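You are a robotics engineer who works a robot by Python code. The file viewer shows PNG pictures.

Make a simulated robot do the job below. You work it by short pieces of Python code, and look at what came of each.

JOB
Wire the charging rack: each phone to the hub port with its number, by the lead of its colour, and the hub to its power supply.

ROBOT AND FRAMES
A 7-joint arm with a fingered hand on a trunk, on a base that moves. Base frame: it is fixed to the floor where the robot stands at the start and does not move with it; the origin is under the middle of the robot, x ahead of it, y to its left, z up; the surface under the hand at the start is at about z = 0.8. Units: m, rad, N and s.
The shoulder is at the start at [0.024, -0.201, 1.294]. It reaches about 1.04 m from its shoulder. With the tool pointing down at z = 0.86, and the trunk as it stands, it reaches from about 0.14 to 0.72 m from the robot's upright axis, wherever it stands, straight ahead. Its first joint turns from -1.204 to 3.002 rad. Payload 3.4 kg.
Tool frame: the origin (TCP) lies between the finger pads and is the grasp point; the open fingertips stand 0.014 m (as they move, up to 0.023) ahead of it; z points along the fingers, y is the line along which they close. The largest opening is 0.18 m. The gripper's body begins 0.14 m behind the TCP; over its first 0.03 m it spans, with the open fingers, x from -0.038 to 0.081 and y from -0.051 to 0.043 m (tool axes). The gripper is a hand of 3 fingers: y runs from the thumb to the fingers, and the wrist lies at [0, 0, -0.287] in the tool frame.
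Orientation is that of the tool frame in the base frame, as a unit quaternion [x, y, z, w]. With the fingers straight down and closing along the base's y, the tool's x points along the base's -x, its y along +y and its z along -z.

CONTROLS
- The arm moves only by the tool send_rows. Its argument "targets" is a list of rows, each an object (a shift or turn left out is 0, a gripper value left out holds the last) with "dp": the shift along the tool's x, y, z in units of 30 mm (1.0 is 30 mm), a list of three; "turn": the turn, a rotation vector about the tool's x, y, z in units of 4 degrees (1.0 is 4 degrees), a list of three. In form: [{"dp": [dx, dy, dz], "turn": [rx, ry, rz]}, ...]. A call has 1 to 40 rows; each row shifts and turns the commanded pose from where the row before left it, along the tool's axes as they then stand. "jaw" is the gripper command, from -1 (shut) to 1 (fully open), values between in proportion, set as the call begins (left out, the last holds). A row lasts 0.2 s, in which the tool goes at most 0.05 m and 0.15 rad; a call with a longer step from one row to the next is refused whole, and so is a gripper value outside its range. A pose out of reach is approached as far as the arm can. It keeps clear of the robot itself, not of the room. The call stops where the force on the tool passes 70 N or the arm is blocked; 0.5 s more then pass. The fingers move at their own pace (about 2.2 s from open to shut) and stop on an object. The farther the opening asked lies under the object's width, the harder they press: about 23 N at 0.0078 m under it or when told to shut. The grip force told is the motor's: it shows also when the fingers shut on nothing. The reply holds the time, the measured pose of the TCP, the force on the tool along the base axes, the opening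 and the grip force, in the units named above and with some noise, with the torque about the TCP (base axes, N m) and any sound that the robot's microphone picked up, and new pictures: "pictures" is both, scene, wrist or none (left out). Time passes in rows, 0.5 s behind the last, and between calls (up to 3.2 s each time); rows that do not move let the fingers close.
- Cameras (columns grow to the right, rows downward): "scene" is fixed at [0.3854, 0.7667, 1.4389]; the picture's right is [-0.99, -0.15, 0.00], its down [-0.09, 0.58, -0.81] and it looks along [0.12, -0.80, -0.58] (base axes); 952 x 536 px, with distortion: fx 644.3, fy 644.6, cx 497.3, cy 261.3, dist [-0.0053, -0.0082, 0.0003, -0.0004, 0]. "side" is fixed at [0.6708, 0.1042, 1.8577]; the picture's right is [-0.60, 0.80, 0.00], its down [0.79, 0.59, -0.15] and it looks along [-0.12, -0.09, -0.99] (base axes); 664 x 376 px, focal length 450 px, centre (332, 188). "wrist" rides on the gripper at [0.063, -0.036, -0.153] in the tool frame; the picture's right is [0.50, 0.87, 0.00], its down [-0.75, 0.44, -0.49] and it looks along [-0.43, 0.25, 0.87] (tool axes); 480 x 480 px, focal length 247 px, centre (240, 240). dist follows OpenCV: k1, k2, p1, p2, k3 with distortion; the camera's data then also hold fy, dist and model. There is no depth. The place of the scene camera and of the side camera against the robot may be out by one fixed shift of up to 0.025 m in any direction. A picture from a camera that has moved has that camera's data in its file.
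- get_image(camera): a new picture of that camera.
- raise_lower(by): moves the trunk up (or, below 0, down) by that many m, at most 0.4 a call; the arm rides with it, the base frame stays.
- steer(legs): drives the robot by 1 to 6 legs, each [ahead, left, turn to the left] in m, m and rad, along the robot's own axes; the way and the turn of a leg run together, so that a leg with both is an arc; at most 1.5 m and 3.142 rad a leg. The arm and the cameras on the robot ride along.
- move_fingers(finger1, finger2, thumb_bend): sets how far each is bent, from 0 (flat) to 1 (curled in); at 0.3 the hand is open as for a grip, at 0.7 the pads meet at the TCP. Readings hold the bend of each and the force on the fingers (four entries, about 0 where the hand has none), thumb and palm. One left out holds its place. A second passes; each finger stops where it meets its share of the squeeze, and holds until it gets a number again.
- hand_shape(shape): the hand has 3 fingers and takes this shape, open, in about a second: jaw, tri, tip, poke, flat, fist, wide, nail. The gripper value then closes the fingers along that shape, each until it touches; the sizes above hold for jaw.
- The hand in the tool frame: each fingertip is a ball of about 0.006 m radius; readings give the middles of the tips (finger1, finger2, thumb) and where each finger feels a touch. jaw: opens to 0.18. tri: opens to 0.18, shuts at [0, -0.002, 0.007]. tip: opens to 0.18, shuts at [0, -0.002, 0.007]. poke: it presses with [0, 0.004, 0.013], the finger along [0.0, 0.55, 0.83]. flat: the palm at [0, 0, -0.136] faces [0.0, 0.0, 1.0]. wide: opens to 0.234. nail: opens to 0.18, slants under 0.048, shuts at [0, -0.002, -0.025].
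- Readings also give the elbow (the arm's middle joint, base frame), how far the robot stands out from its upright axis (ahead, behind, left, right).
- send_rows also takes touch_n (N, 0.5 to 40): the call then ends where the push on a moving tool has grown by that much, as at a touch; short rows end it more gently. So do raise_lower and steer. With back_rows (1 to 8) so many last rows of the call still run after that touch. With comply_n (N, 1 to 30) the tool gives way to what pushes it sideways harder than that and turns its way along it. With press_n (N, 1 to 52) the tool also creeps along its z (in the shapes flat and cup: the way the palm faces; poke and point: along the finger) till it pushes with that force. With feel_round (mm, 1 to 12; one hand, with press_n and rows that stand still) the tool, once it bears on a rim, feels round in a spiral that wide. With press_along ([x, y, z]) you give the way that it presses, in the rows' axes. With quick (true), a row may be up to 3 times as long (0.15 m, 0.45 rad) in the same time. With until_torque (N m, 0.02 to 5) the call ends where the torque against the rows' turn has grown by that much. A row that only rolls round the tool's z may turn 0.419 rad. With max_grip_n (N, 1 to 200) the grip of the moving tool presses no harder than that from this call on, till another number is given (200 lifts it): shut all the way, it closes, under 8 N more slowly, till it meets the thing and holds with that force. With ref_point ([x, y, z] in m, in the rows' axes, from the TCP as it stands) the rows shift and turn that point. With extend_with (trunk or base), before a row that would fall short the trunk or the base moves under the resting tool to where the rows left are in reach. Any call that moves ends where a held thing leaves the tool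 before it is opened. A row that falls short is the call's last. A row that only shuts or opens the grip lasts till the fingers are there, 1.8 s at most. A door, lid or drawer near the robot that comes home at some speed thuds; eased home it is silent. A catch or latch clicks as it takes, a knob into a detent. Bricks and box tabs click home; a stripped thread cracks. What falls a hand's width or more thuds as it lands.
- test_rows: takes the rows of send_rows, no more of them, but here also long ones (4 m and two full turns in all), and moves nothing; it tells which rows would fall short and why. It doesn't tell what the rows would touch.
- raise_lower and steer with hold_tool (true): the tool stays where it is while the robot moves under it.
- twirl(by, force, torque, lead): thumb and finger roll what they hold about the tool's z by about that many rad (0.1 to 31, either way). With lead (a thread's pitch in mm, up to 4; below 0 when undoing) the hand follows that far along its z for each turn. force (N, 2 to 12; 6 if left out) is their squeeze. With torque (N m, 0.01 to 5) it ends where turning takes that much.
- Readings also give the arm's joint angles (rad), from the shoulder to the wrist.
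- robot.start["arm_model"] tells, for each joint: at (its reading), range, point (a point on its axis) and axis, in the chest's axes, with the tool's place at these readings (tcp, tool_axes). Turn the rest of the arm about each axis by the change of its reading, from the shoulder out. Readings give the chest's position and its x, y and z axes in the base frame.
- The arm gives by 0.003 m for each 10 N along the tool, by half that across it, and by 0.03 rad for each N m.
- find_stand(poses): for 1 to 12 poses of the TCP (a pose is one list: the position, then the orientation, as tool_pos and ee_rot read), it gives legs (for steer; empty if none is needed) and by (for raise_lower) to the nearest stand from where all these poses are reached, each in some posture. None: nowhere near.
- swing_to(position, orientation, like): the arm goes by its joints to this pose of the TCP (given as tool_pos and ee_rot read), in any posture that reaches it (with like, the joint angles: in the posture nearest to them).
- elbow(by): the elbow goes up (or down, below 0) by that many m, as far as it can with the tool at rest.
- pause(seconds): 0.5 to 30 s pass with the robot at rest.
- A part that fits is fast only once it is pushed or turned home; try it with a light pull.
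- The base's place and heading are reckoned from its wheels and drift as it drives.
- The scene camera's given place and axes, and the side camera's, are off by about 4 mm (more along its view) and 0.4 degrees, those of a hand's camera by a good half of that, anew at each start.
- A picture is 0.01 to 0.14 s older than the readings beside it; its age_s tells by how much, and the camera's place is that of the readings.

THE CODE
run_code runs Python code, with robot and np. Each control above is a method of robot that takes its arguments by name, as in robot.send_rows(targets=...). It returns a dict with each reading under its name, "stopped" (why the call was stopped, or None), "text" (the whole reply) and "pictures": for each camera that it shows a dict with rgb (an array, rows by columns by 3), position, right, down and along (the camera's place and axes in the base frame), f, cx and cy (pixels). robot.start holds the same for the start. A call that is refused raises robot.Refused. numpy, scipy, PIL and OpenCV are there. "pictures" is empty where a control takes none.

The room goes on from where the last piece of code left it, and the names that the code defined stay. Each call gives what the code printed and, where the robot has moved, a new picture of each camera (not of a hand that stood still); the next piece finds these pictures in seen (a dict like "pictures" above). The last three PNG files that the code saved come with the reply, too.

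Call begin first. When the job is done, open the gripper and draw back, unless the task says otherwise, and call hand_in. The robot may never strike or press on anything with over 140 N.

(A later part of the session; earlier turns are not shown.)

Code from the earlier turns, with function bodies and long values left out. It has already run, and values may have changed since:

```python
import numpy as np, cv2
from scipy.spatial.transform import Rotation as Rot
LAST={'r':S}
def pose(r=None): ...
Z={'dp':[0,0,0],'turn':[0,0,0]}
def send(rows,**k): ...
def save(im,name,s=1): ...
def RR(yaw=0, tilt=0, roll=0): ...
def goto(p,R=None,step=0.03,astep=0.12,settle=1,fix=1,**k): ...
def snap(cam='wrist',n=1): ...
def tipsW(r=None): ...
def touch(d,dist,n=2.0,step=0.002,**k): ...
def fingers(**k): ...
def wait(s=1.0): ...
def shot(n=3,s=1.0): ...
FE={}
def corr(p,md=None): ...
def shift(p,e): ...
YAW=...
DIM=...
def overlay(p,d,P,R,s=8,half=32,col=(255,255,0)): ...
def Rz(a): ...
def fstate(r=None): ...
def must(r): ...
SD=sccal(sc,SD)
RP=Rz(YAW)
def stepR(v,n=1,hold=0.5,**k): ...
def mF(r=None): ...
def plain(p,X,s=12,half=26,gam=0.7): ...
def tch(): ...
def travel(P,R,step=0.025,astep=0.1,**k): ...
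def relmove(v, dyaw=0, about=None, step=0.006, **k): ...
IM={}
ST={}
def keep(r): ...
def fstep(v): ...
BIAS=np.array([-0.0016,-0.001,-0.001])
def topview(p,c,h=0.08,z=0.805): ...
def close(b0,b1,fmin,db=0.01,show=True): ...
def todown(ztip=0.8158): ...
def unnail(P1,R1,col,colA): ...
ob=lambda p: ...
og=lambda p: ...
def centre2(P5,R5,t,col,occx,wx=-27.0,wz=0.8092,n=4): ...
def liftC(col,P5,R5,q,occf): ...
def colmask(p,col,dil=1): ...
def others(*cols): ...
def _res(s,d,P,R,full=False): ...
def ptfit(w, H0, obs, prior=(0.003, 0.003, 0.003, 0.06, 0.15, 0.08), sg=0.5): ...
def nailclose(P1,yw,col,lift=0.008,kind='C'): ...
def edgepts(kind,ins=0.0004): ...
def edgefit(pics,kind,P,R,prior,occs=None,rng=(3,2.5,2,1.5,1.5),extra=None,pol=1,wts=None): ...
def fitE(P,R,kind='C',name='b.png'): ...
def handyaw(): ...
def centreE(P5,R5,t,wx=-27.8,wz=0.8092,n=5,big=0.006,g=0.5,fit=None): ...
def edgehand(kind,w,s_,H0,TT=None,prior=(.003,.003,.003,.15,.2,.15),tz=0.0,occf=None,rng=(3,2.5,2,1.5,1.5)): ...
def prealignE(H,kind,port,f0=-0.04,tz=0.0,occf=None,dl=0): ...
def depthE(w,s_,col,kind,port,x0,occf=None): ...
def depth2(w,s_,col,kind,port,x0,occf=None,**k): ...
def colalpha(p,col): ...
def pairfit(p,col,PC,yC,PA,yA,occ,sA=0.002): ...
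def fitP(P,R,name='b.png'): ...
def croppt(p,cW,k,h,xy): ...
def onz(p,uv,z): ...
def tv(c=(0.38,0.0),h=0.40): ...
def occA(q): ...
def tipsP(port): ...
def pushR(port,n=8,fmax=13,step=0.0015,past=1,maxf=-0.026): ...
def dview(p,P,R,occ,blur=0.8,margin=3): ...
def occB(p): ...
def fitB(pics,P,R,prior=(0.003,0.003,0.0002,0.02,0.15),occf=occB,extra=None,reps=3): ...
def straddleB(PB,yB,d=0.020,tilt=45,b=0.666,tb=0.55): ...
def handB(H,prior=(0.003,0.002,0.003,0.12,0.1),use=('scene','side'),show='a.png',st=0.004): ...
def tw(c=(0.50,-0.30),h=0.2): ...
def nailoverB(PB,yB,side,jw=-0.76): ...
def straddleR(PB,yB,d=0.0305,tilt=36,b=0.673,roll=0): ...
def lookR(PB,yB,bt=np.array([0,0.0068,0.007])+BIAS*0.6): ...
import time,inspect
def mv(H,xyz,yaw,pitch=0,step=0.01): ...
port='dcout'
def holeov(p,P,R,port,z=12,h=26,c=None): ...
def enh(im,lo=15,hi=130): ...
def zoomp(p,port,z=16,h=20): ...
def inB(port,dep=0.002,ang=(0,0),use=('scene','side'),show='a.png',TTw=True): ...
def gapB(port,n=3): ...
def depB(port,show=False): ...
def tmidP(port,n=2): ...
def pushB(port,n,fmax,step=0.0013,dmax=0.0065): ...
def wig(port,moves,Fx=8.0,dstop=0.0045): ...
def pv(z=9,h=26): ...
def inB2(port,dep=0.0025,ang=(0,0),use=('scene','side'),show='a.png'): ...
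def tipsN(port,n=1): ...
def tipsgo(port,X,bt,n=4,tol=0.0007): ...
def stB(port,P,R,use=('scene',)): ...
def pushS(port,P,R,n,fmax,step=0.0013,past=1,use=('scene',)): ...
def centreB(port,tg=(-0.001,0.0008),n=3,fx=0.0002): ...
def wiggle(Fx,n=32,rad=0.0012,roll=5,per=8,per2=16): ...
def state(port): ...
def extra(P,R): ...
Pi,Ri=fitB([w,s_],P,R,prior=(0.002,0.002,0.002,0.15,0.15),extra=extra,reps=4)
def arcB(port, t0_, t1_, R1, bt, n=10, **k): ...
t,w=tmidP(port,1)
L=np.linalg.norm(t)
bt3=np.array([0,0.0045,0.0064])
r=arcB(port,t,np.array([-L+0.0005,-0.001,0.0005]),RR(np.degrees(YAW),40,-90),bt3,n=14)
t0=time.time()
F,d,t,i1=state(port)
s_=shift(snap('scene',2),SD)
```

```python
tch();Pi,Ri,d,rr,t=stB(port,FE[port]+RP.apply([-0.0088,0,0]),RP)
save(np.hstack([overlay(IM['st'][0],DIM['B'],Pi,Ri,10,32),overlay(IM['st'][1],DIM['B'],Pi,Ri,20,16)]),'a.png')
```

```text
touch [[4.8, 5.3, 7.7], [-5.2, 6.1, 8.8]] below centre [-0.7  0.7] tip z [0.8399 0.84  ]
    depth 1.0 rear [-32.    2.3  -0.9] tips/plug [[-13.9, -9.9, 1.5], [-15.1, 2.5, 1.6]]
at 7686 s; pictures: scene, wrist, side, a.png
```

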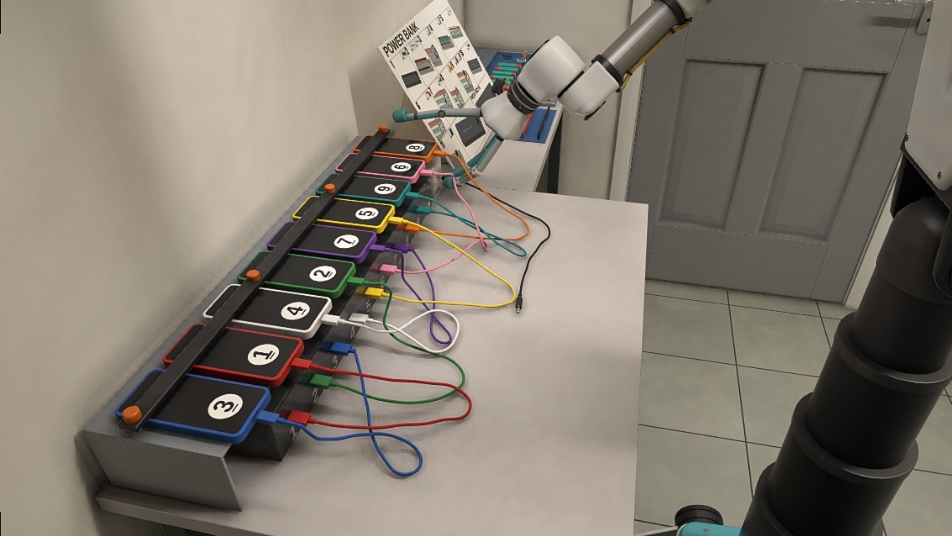

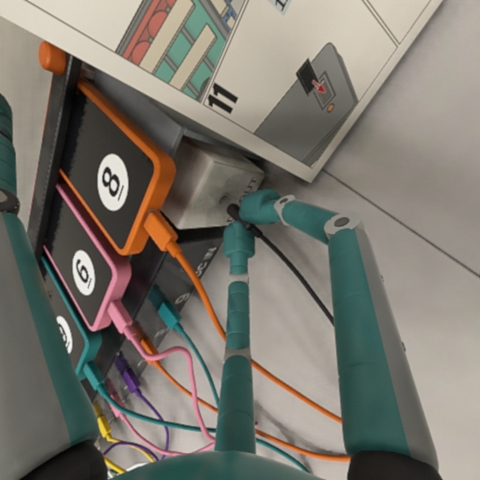

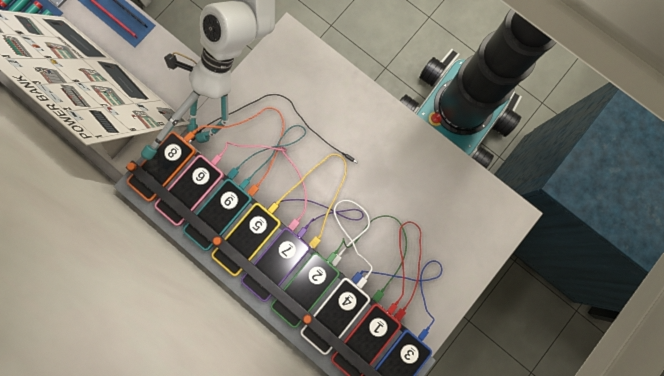

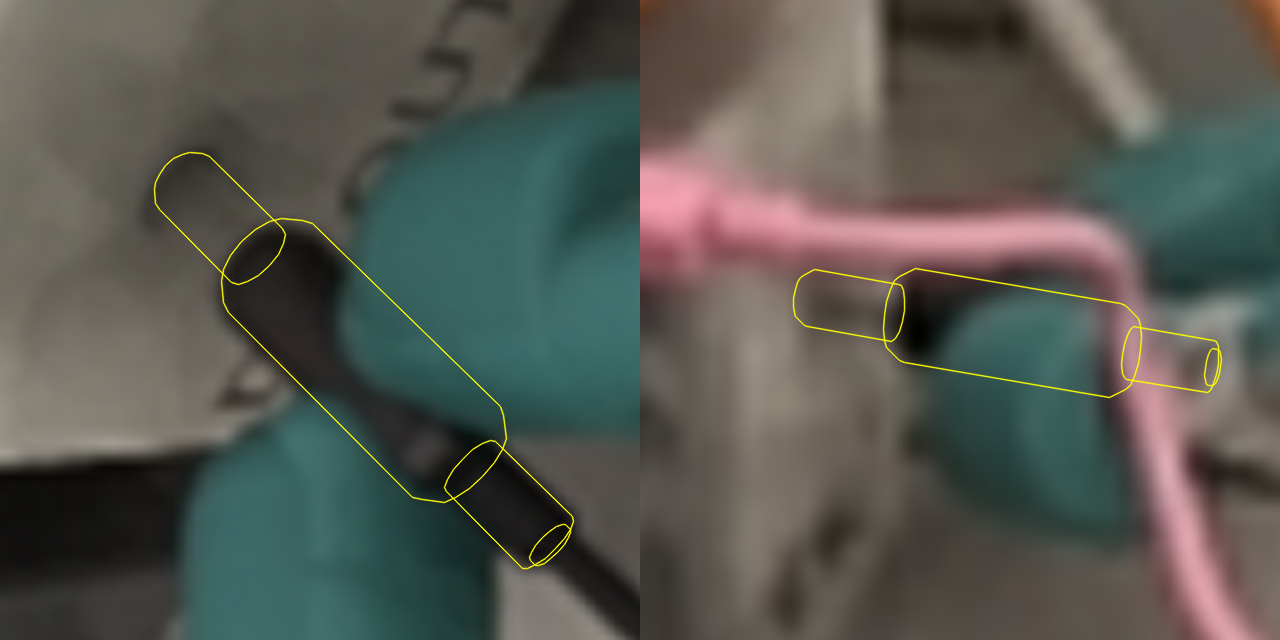

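```python
t0=time.time()
F=fstep(np.array([-0.002,-0.0005,-0.0008]))
send([Z],max_grip_n=40)
for b in [0.712,0.72]:
    close(b,b,1);fstate()
    if min(LAST['r']['finger forces'][:2])>6.5: break
centreB(port,tg=(-0.0015,0.0008),n=2,fx=0.0005)
for i in range(6):
    F=fstep(np.array([0.0014,0,0.0003]))
    if F[0]<-min(7,0.72*min(LAST['r']['finger forces'][:2])): break
F,d,t,i1=state(port); s_=shift(snap('scene',2),SD); save(np.hstack([i1,plain(s_,FE[port]+RP.apply([-0.014,0,0]),12,26)]),'a.png'); fstate(); print(time.time()-t0)
```

```text
F [-0.6 -0.1 -0. ] [2.8, 2.9]
0.712 [[6.8, 2.4, 5.9], [-6.1, 3.1, 7.1]] [8.8, 9.2] [0.7, 0.7] [0.8424 0.8411]
tips [[6.8, 2.4, 5.9], [-6.1, 3.1, 7.1], [0.1, -137.4, -14.4]] f 8.8 9.2 0.1 g 9.0 w 0.1278 F [-0.13, -0.41, -0.75] z 0.8485
touch mid [-23.    0.7  -0.6]
  F [-1.6  0.4 -1.3] [9.2, 9.6]
touch mid [-21.7  -1.5   0.6]
  F [-2.5 -0.  -1.3] [9.7, 9.6]
  F [-3.  -1.3 -1.3] [6.2, 5.4]
  F [-5.8  0.9 -1.6] [9.8, 10.0]
  F [-2.7 -1.9 -0.3] [9.4, 6.4]
  F [ 0.1 -0.4  0.4] [0.0, 0.0]
  F [-0.1 -0.1  0.2] [0.1, 0.0]
code402:6: RuntimeWarning: Mean of empty slice
  return np.nanmean(o,0)
F [-0.4 -0.1  0.2] ff [0.0, 0.0] depth 8.5 touch [nan nan nan] []
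tips [[5.5, 0.1, 5.1], [-4.3, 3.5, 5.4], [0.1, -137.4, -14.4]] f 0.0 0.0 0.0 g 0.0 w 0.1248 F [-0.25, -0.08, 0.04] z 0.8522
39.89315414428711
at 7703 s; pictures: scene, wrist, side, a.png
```

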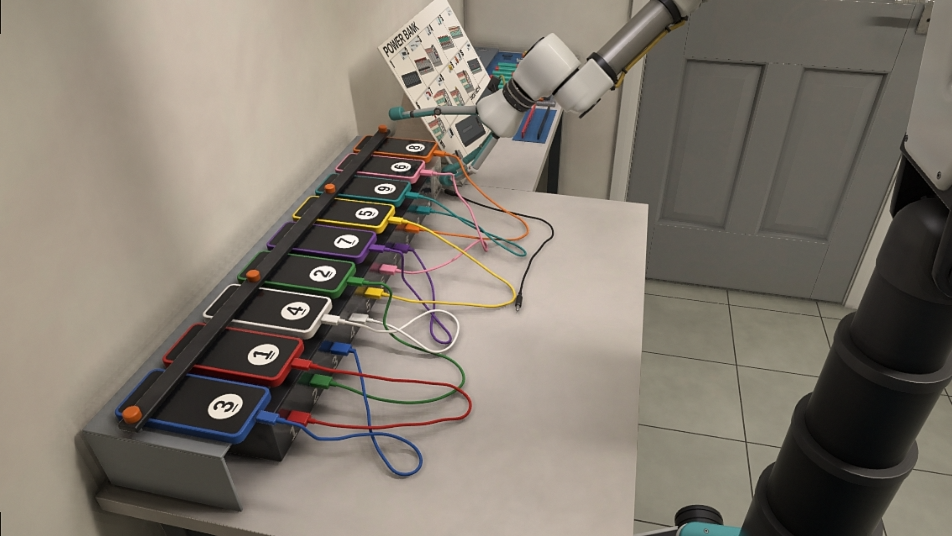

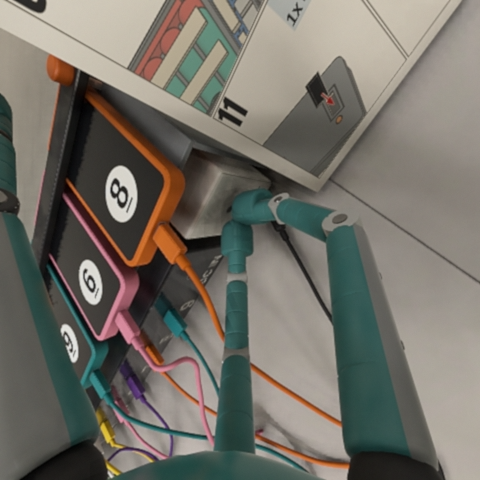

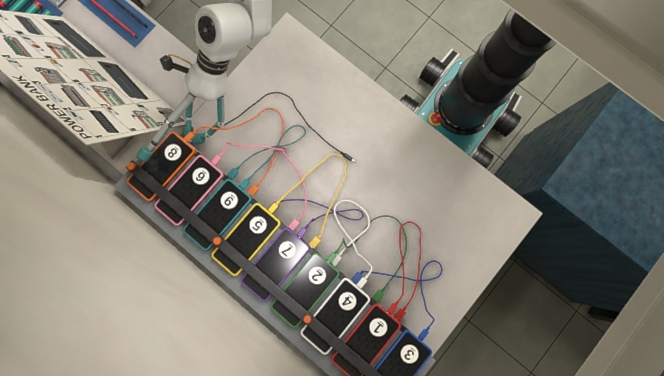

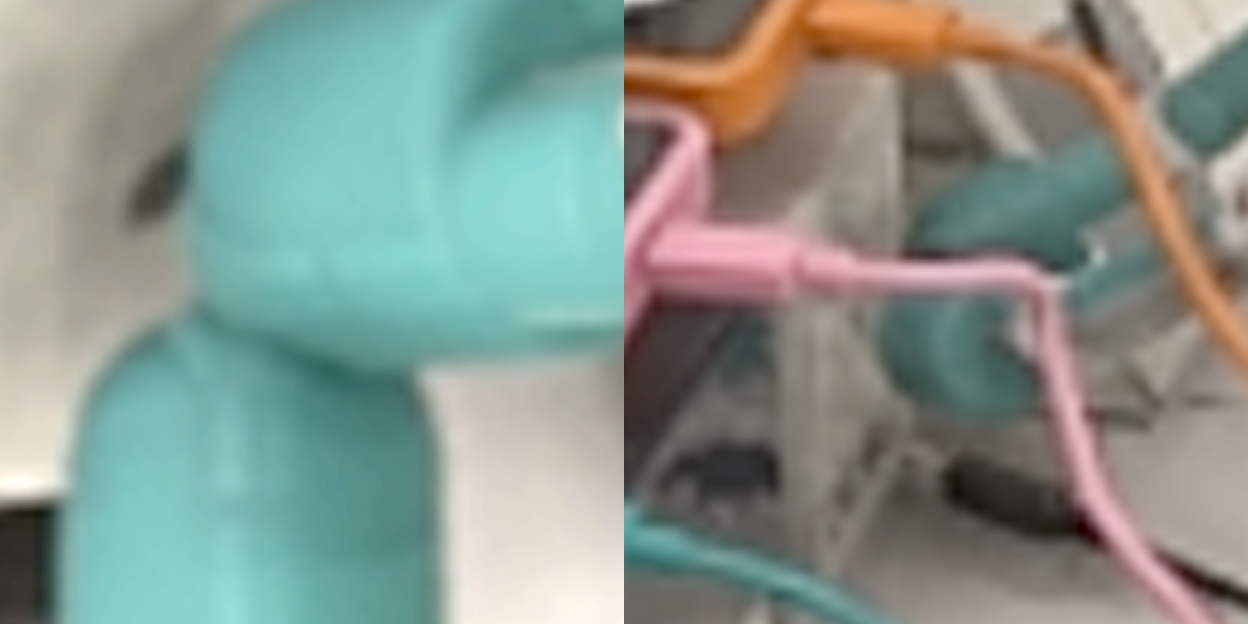

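```python
t0=time.time()
send([Z],max_grip_n=24);fingers(finger1=0.668,finger2=0.668)
stepR([-0.05,0,0.008],n=7,hold=0)
p=corr(shot(3,0.6));s_=shift(snap('scene',3),SD)
c=np.array([0.635,-0.315,0.8043])
save(np.hstack([topview(p,c,0.10,0.8043),topview(s_,[0.50,-0.215],0.10,0.8015),topview(p,[0.50,-0.215],0.10,0.8015)]),'a.png');print(time.time()-t0)
```

```text
12.707810640335083
at 7707 s; pictures: scene, wrist, side, a.png
```

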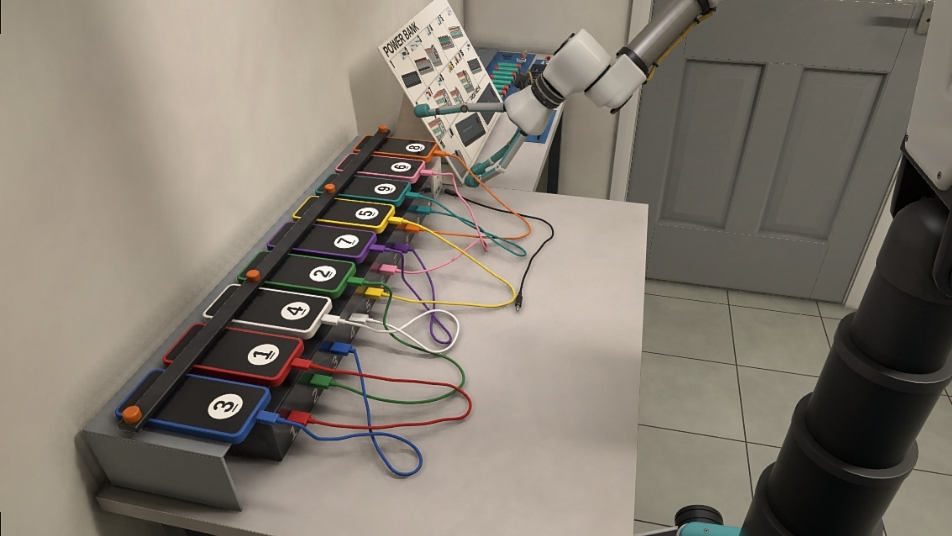

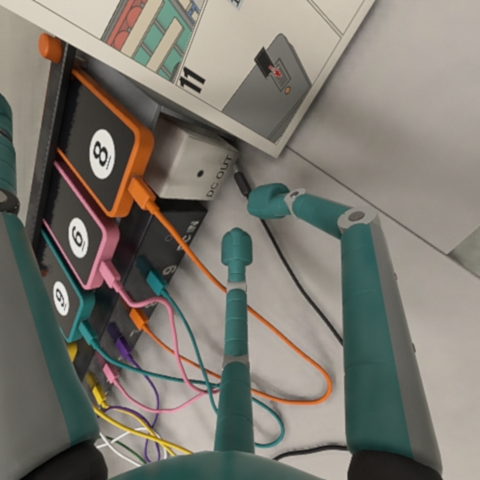

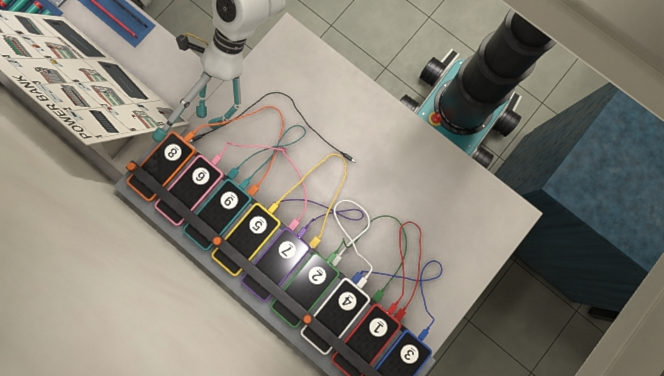

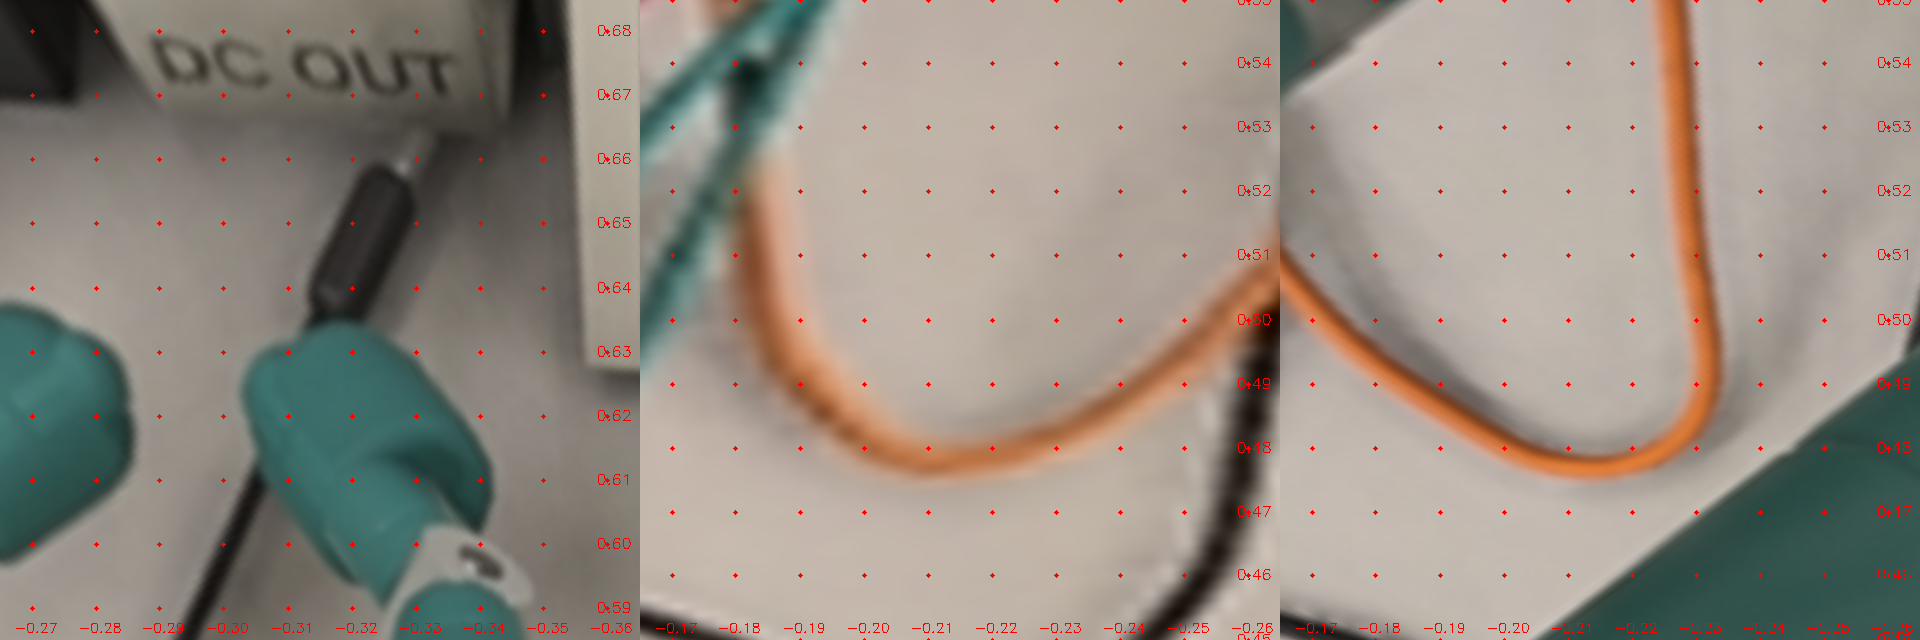

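```python
t0=time.time()
PB,RB=fitB([p,s_],np.array([0.657,-0.327,0.8045]),Rz(np.radians(-28)),prior=(0.003,0.003,0.002,0.08,0.1));yB=RB.as_euler('ZYX')[0]
save(np.hstack([overlay(p,DIM['B'],PB,RB,10,32),overlay(s_,DIM['B'],PB,RB,20,16)]),'b.png')
Rh=RR(-13,44,-90);G=PB+RB.apply([-0.0205,0,0]);G[2]=0.807;bt=np.array([0,0.0068,0.007])+BIAS*0.6
r=travel(G+[-0.02,0.008,0.03]-Rh.apply(bt),Rh,step=0.008,touch_n=3);print(r['stopped'])
must(goto(G+[0,0,0.009]-Rh.apply(bt),Rh,fix=0,step=0.005,touch_n=2))
for i in range(3):
    wait(0.5);P,Rm=pose();e=(G-(P+Rm.apply(bt)))*[1,1,0];print('off',(e*1e3).round(1))
    if np.abs(e).max()<0.001 or i==2: break
    relmove(e*0.6)
ST['F0']=mF(wait(0.6))
r=touch([0,0,-1],0.016,n=1.2,step=0.0012);print('down',r['stopped'] is not None,tipsW().round(4),r['finger forces'])
lookR(PB,yB,bt);print(time.time()-t0)
```

```text
B [ 0.6571 -0.3272  0.8037] yaw,pitch [-27.   -1.9] +- [0.33 0.35 0.44] [2.1 1.5] rms 6.5
None
off [-1.3 -0.5 -0. ]
off [ 1.2  0.5 -0. ]
off [ 0.7 -0.2 -0. ]
down True [[ 0.6364 -0.3294  0.8069]
 [ 0.6423 -0.305   0.8082]
 [ 0.7267 -0.3377  0.9243]] [1.0, 0.1, 0.1, 0.0, 0.0, 0.0]
mid in plug frame [-19.9   1.9   5.8] F [-0.1 -0.1  1.5] [0.6, 0.3] roll -0.3
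26.209816455841064
at 7716 s; pictures: scene, wrist, side, b.png, a.png
```

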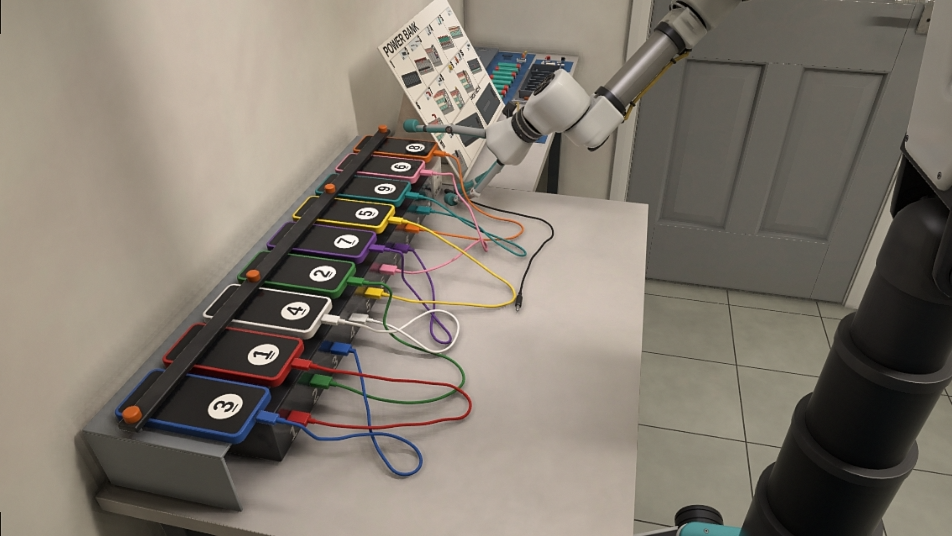

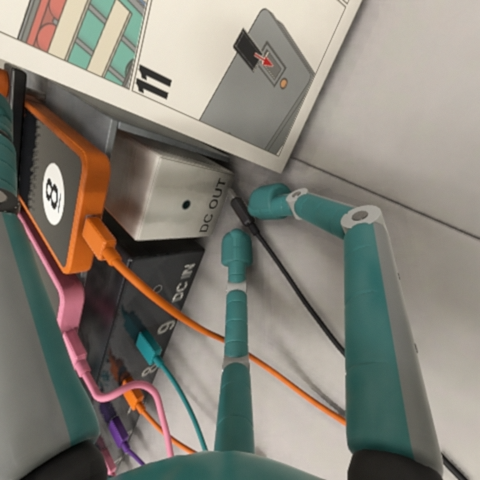

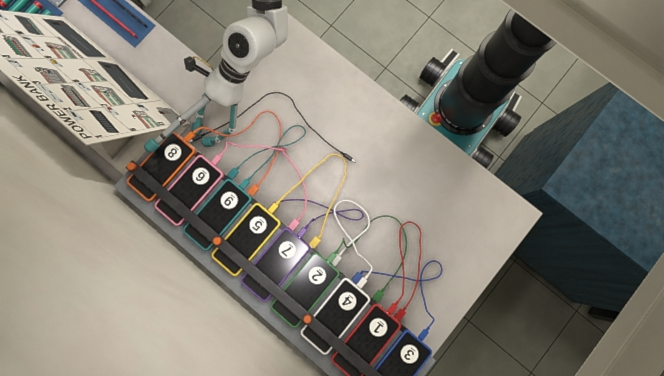

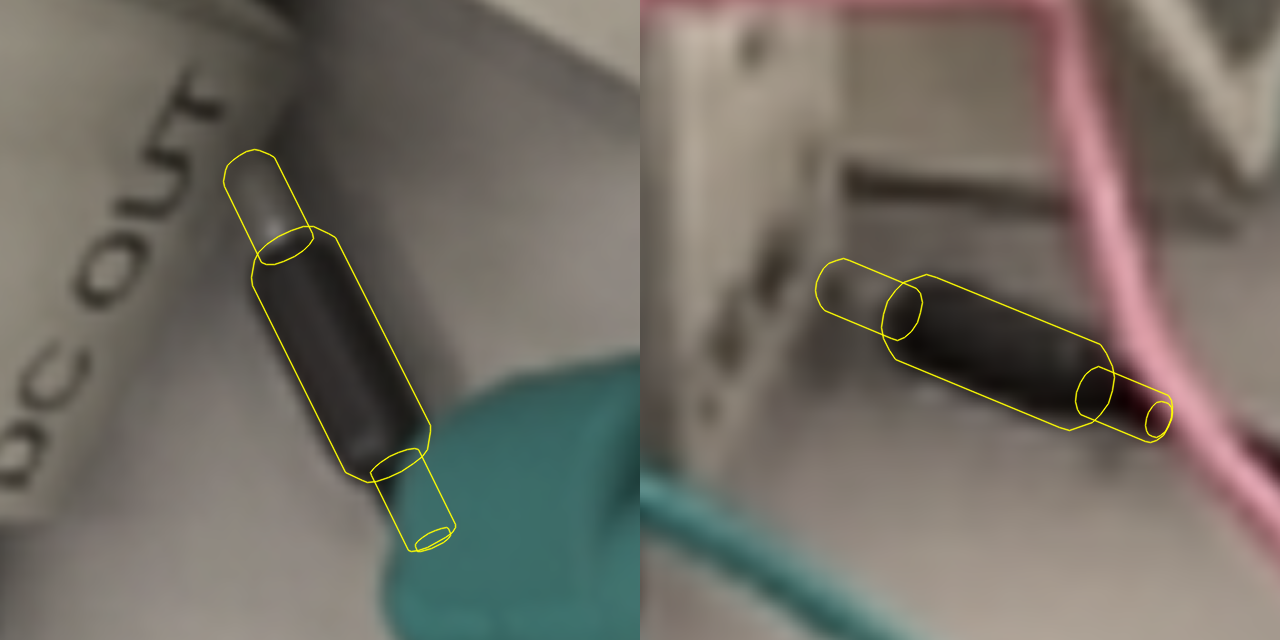

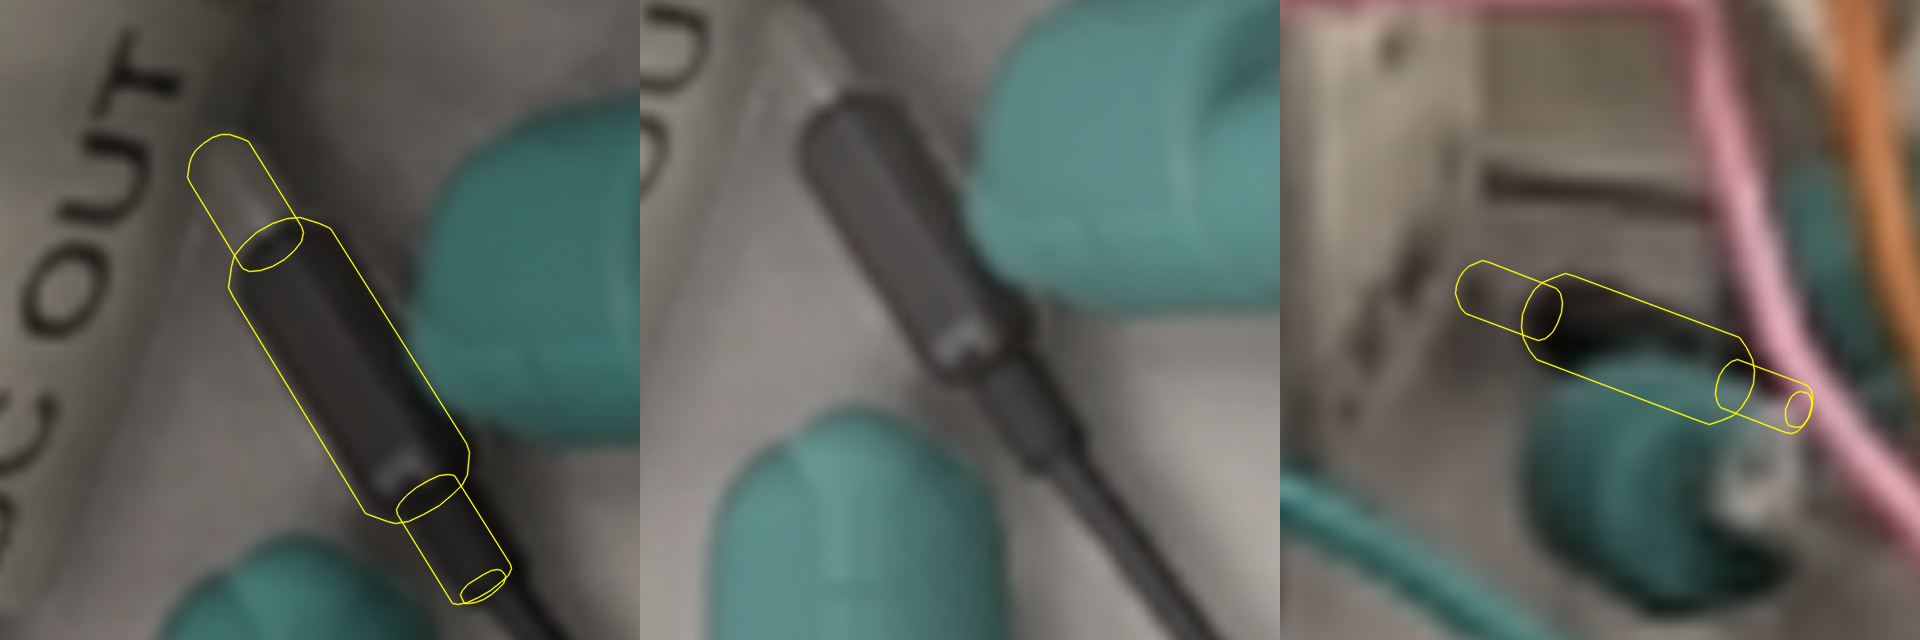

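```python
t0=time.time()
relmove(Rz(yB).apply([-0.0003,-0.002,0.0005]))
close(0.678,0.678,1)
r=touch([0,0,-1],0.004,n=1.2,step=0.001);print(r['stopped'] is not None,tipsW()[:2,2].round(4),r['finger forces'][:2])
close(0.686,0.686,1);tch();print((mF()-ST['F0']).round(1))
w=corr(shot(2,0.5));save(np.hstack([overlay(w,DIM['B'],PB,RB,10,32),plain(w,PB+Rz(yB).apply([-0.02,0,0]),10,32)]),'b.png');print(time.time()-t0)
```

```text
STOPPED: stopped in row 2: the held thing left the tool; the commanded pose is now the measured one
Traceback (most recent call last):
  File "code788", line 2, in <module>
    relmove(Rz(yB).apply([-0.0003,-0.002,0.0005]))
    ~~~~~~~^^^^^^^^^^^^^^^^^^^^^^^^^^^^^^^^^^^^^^^
  File "code102", line 9, in relmove
    return must(r)
  File "code37", line 4, in must
    if r['stopped']: raise Bad(r['stopped'])
                     ^^^^^^^^^^^^^^^^^^^^^^^
Bad: stopped in row 2: the held thing left the tool; the commanded pose is now the measured one
at 7717 s; pictures: scene, wrist, side
```

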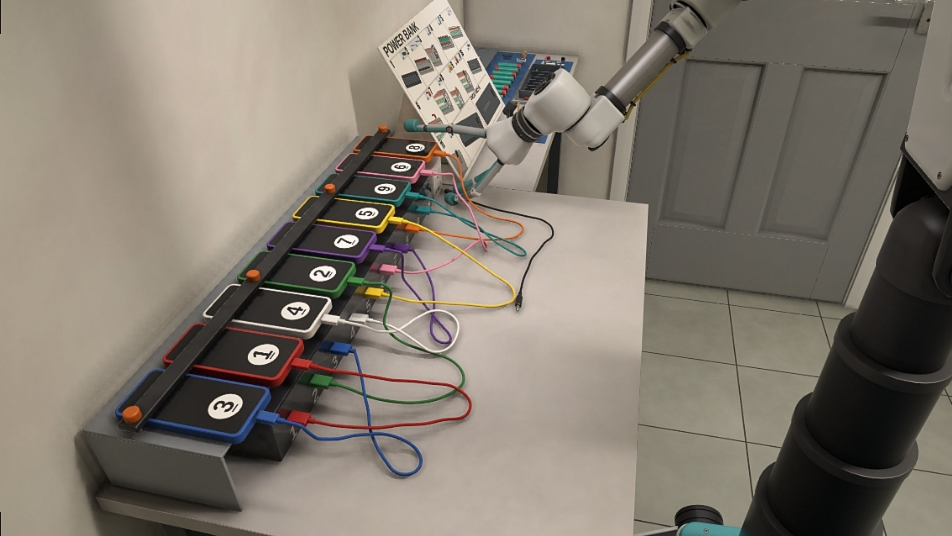

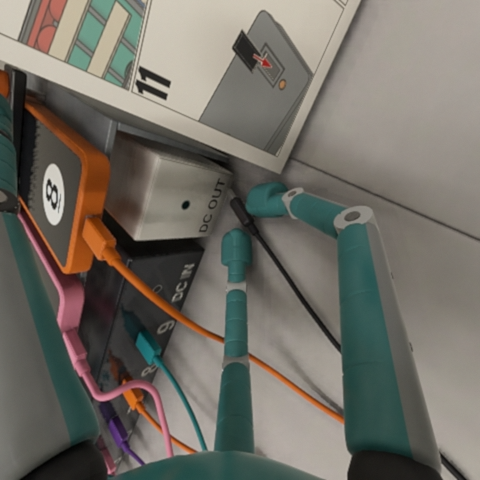

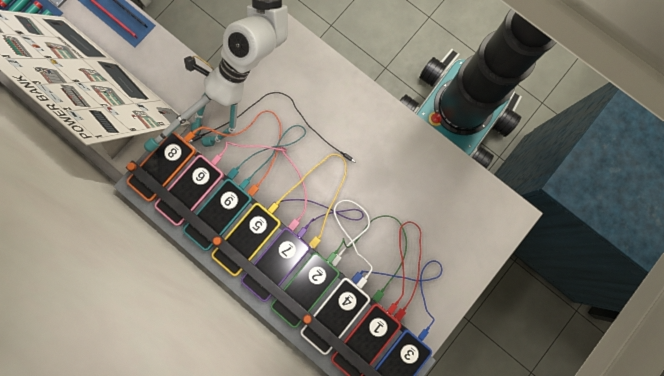

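```python
t0=time.time()
P,Rm=pose();e=Rz(-yB).apply(P+Rm.apply(bt)-PB);print((e*1e3).round(1))
if abs(e[1])>0.0008: stepR(RP.inv().apply(Rz(yB).apply([0,-e[1]*0.8,0.0006])),hold=0)
close(0.678,0.678,1)
r=touch([0,0,-1],0.005,n=1.2,step=0.001);print(r['stopped'] is not None,tipsW()[:2,2].round(4),r['finger forces'][:2])
close(0.686,0.686,1);tch();print((mF()-ST['F0']).round(1))
w=corr(shot(2,0.5));save(np.hstack([overlay(w,DIM['B'],PB,RB,10,32),plain(w,PB+Rz(yB).apply([-0.02,0,0]),10,32)]),'b.png');print(time.time()-t0)
```

```text
[-21.7   0.    5.7]
0.678 [[10.6, 5.9, 7.7], [-12.6, 6.2, 6.9]] [0.0, 0.0] [0.67, 0.67] [0.8084 0.8089]
True [0.8068 0.8071] [1.6, 2.0]
0.686 [[9.4, 5.2, 8.3], [-9.8, 5.0, 8.6]] [3.0, 2.9] [0.68, 0.68] [0.8071 0.8071]
   touch [[5.2, 4.6, 7.6], [-5.0, 3.9, 8.2]] below centre [-1. -1.] tip z [0.8075 0.8075]
[-1.5  0.8 -0.1]
12.842674493789673
at 7722 s; pictures: scene, wrist, side, b.png
```

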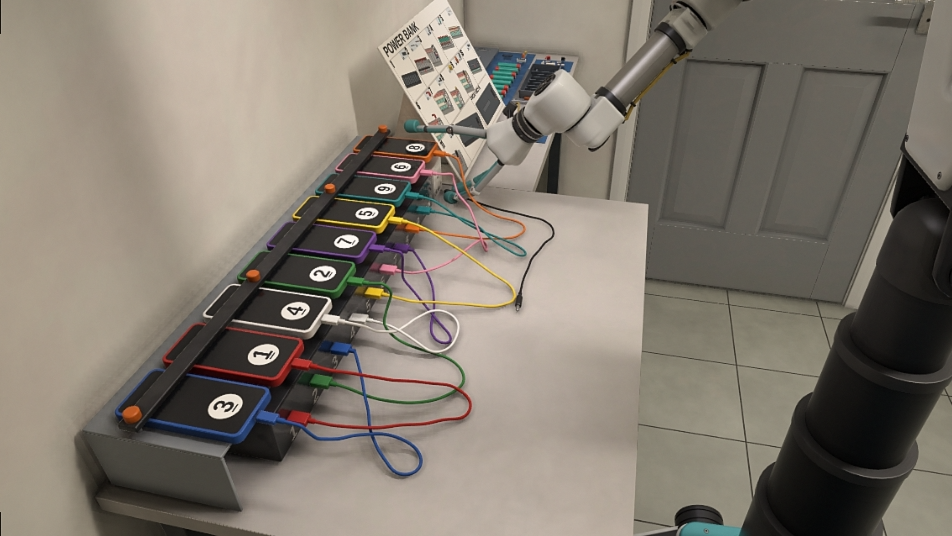

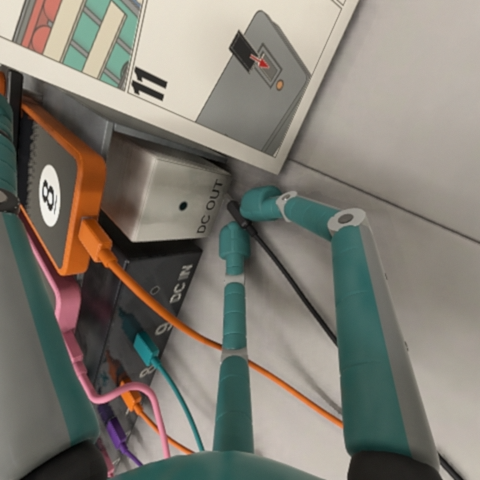

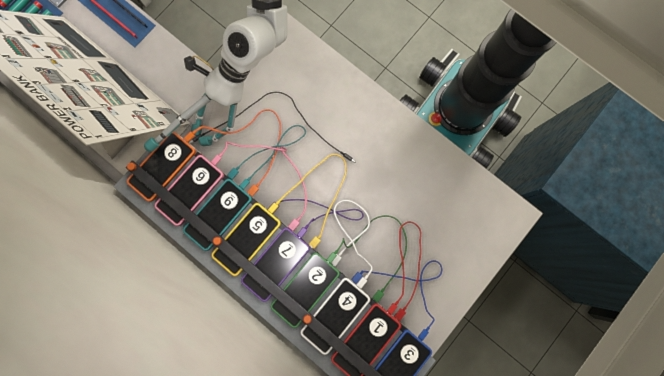

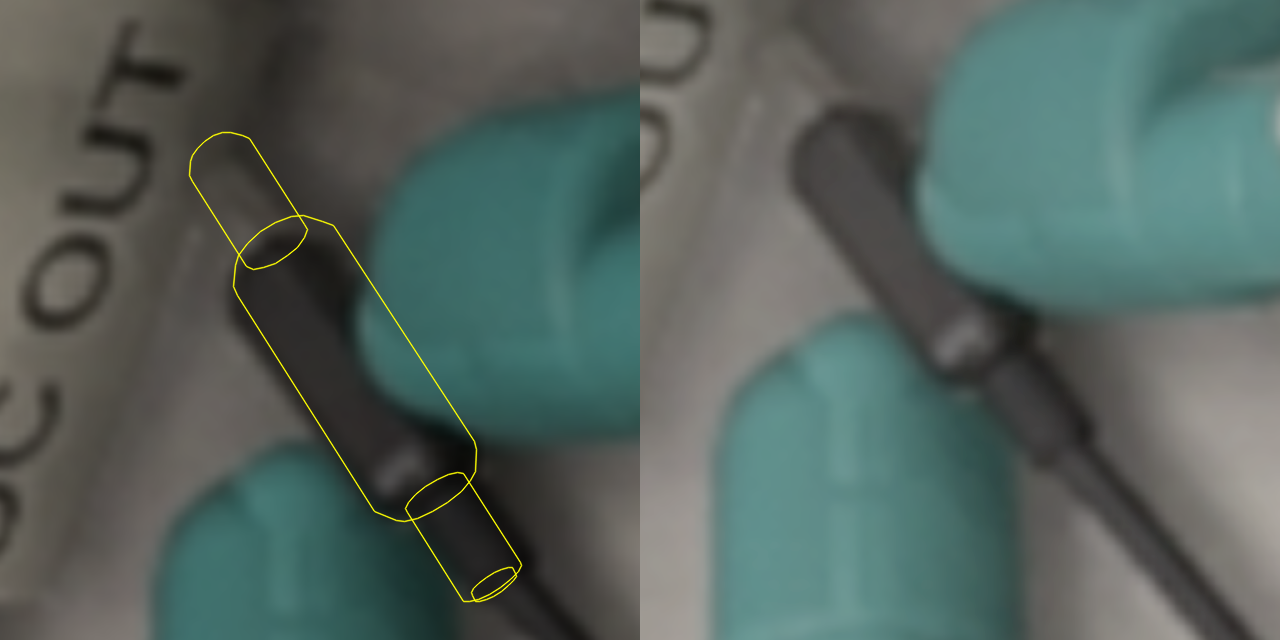

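```python
t0=time.time()
r=stepR([-0.012,0.002,0.002],n=4,hold=0.5);fstate()
for b in [0.694,0.703]:
    close(b,b,1)
    if min(LAST['r']['finger forces'][:2])>5.5 or min(LAST['r']['finger forces'][:2])<1: break
tch();c=tipsW()[:2].mean(0)
w=corr(shot(2,0.5));save(plain(w,c,10,32),'b.png');print(time.time()-t0)
```

```text
tips [[8.5, 3.2, 8.6], [-9.8, 5.0, 8.6], [0.1, -137.4, -14.4]] f 2.9 2.9 0.1 g 3.2 w 0.1299 F [0.08, -0.32, -0.29] z 0.8179
0.694 [[8.8, 5.6, 7.6], [-9.3, 5.5, 8.3]] [5.3, 5.4] [0.68, 0.68] [0.8085 0.8082]
0.703 [[9.9, 0.8, 7.3], [-7.4, 8.9, 6.5]] [3.3, 5.7] [0.69, 0.68] [0.8126 0.8077]
   touch [[nan, nan, nan], [nan, nan, nan]] below centre [nan nan] tip z [0.8093 0.8115]
14.018484592437744
at 7728 s; pictures: scene, wrist, side, b.png
```

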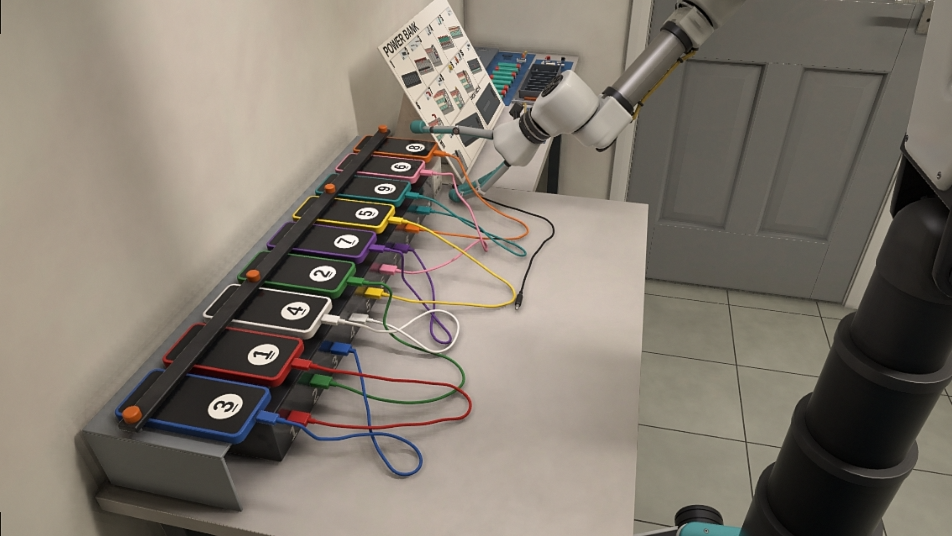

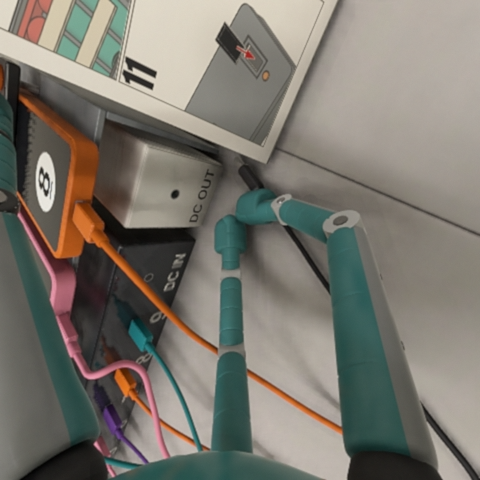

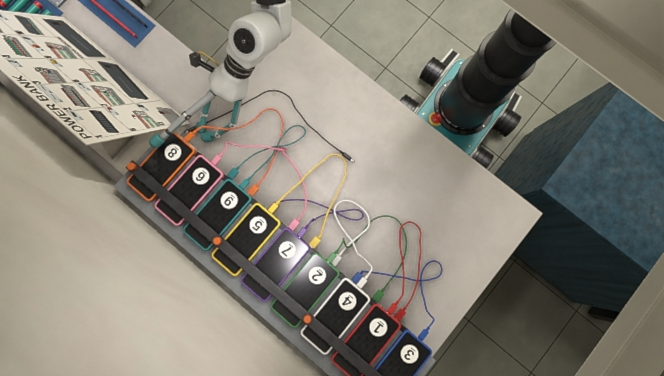

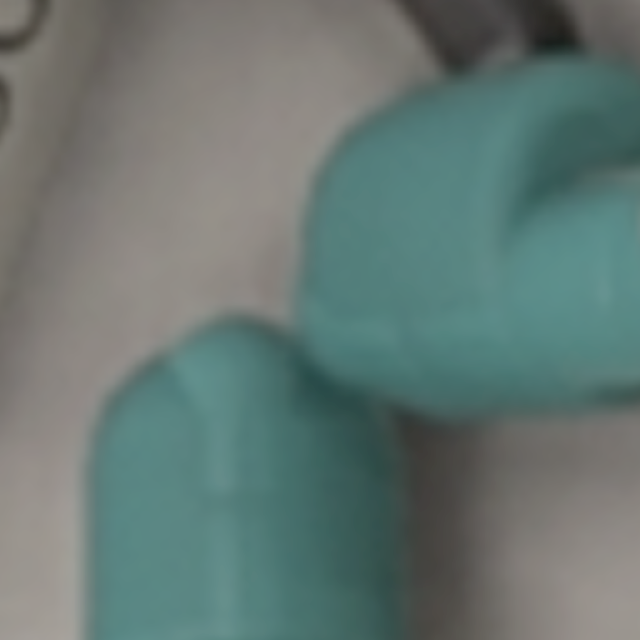

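```python
t0=time.time()
fingers(finger1=0.668,finger2=0.668)
stepR([-0.012,0.004,0.03],n=5,hold=0)
p=corr(shot(2,0.6));s_=shift(snap('scene',2),SD)
save(np.hstack([topview(p,[0.61,-0.325],0.12,0.803),topview(s_,[0.61,-0.325],0.12,0.803)]),'a.png'); print(time.time()-t0)
```

```text
10.871452331542969
at 7731 s; pictures: scene, wrist, side, a.png
```

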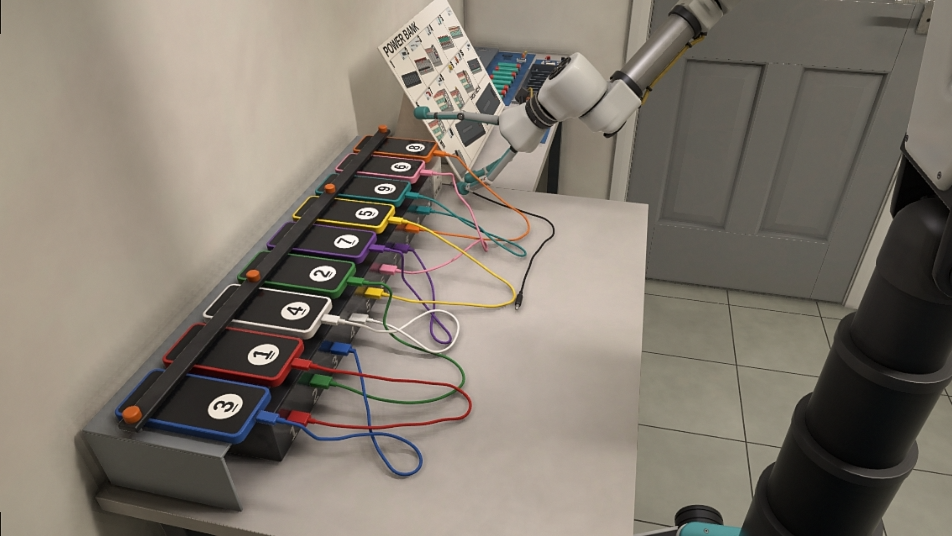

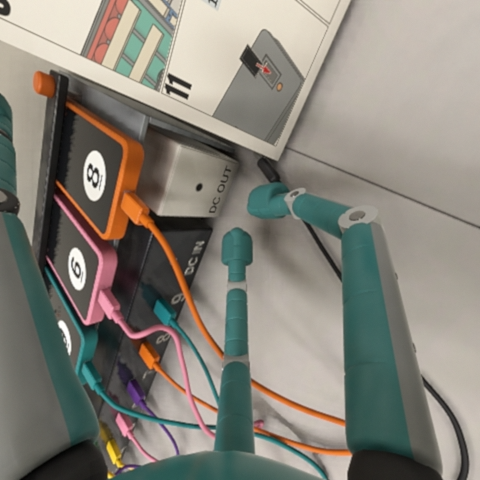

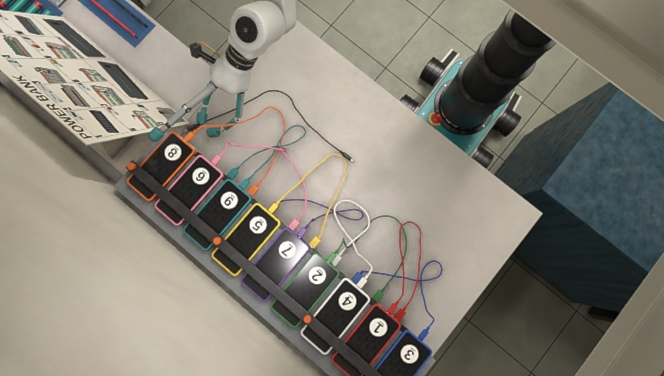

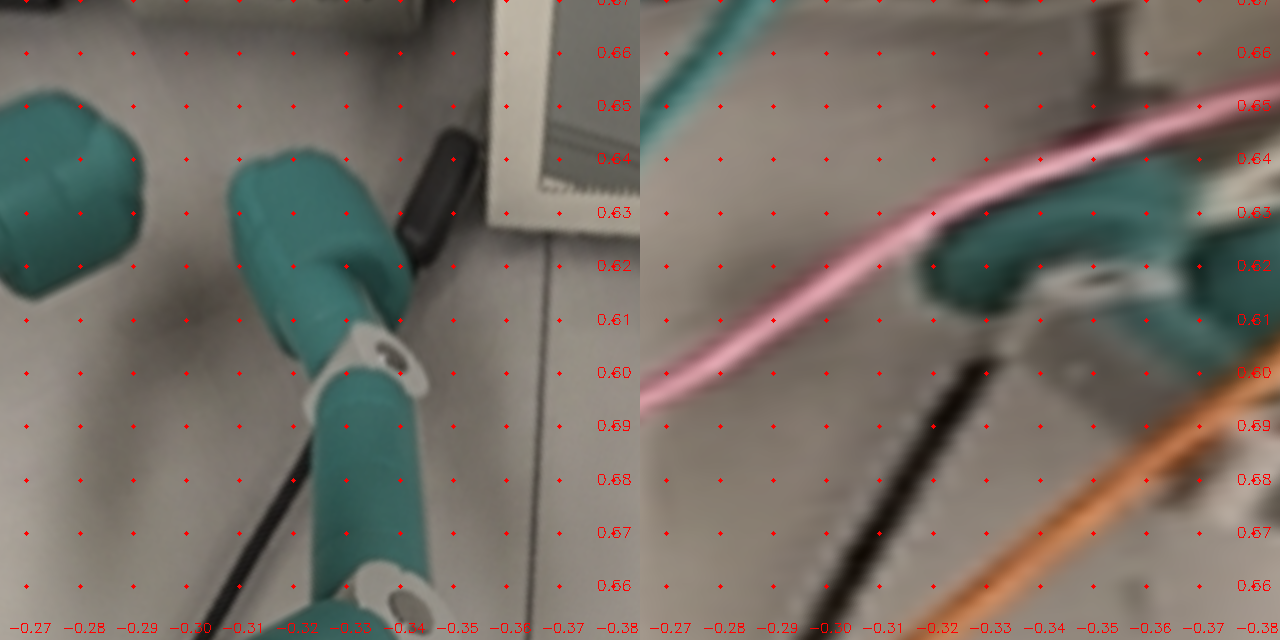

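```python
t0=time.time()
Rh=RR(0,44,-90);G=np.array([0.602,-0.332,0.807])
r=travel(G+[0,0,0.022]-Rh.apply(bt),Rh,step=0.008,touch_n=3);print(r['stopped'])
r=touch([0,0,-1],0.03,n=1.0,step=0.002);print('down',r['stopped'] is not None,tipsW().round(4))
stepR([0,0,0.0008],hold=0)
for i in range(2):
    r=stepR([-0.005,0.024,0],n=6,hold=0);print(r['stopped'],r['force'],tipsW()[:2].round(4))
stepR([0,-0.008,0],n=2,hold=0);stepR([-0.01,0.003,0.03],n=5,hold=0)
p=corr(shot(2,0.6));s_=shift(snap('scene',2),SD)
save(np.hstack([topview(p,[0.61,-0.305],0.12,0.803),topview(s_,[0.61,-0.305],0.12,0.803)]),'a.png'); print(time.time()-t0)
```

```text
None
down True [[ 0.6016 -0.3474  0.8083]
 [ 0.6    -0.3208  0.8084]
 [ 0.6915 -0.3343  0.9252]]
None [0.0, 0.1, -0.1] [[ 0.5972 -0.3218  0.8068]
 [ 0.5979 -0.2964  0.8065]]
None [0.9, 0.3, 0.0] [[ 0.5956 -0.2984  0.808 ]
 [ 0.5965 -0.2724  0.8071]]
26.26375961303711
at 7743 s; pictures: scene, wrist, side, a.png
```

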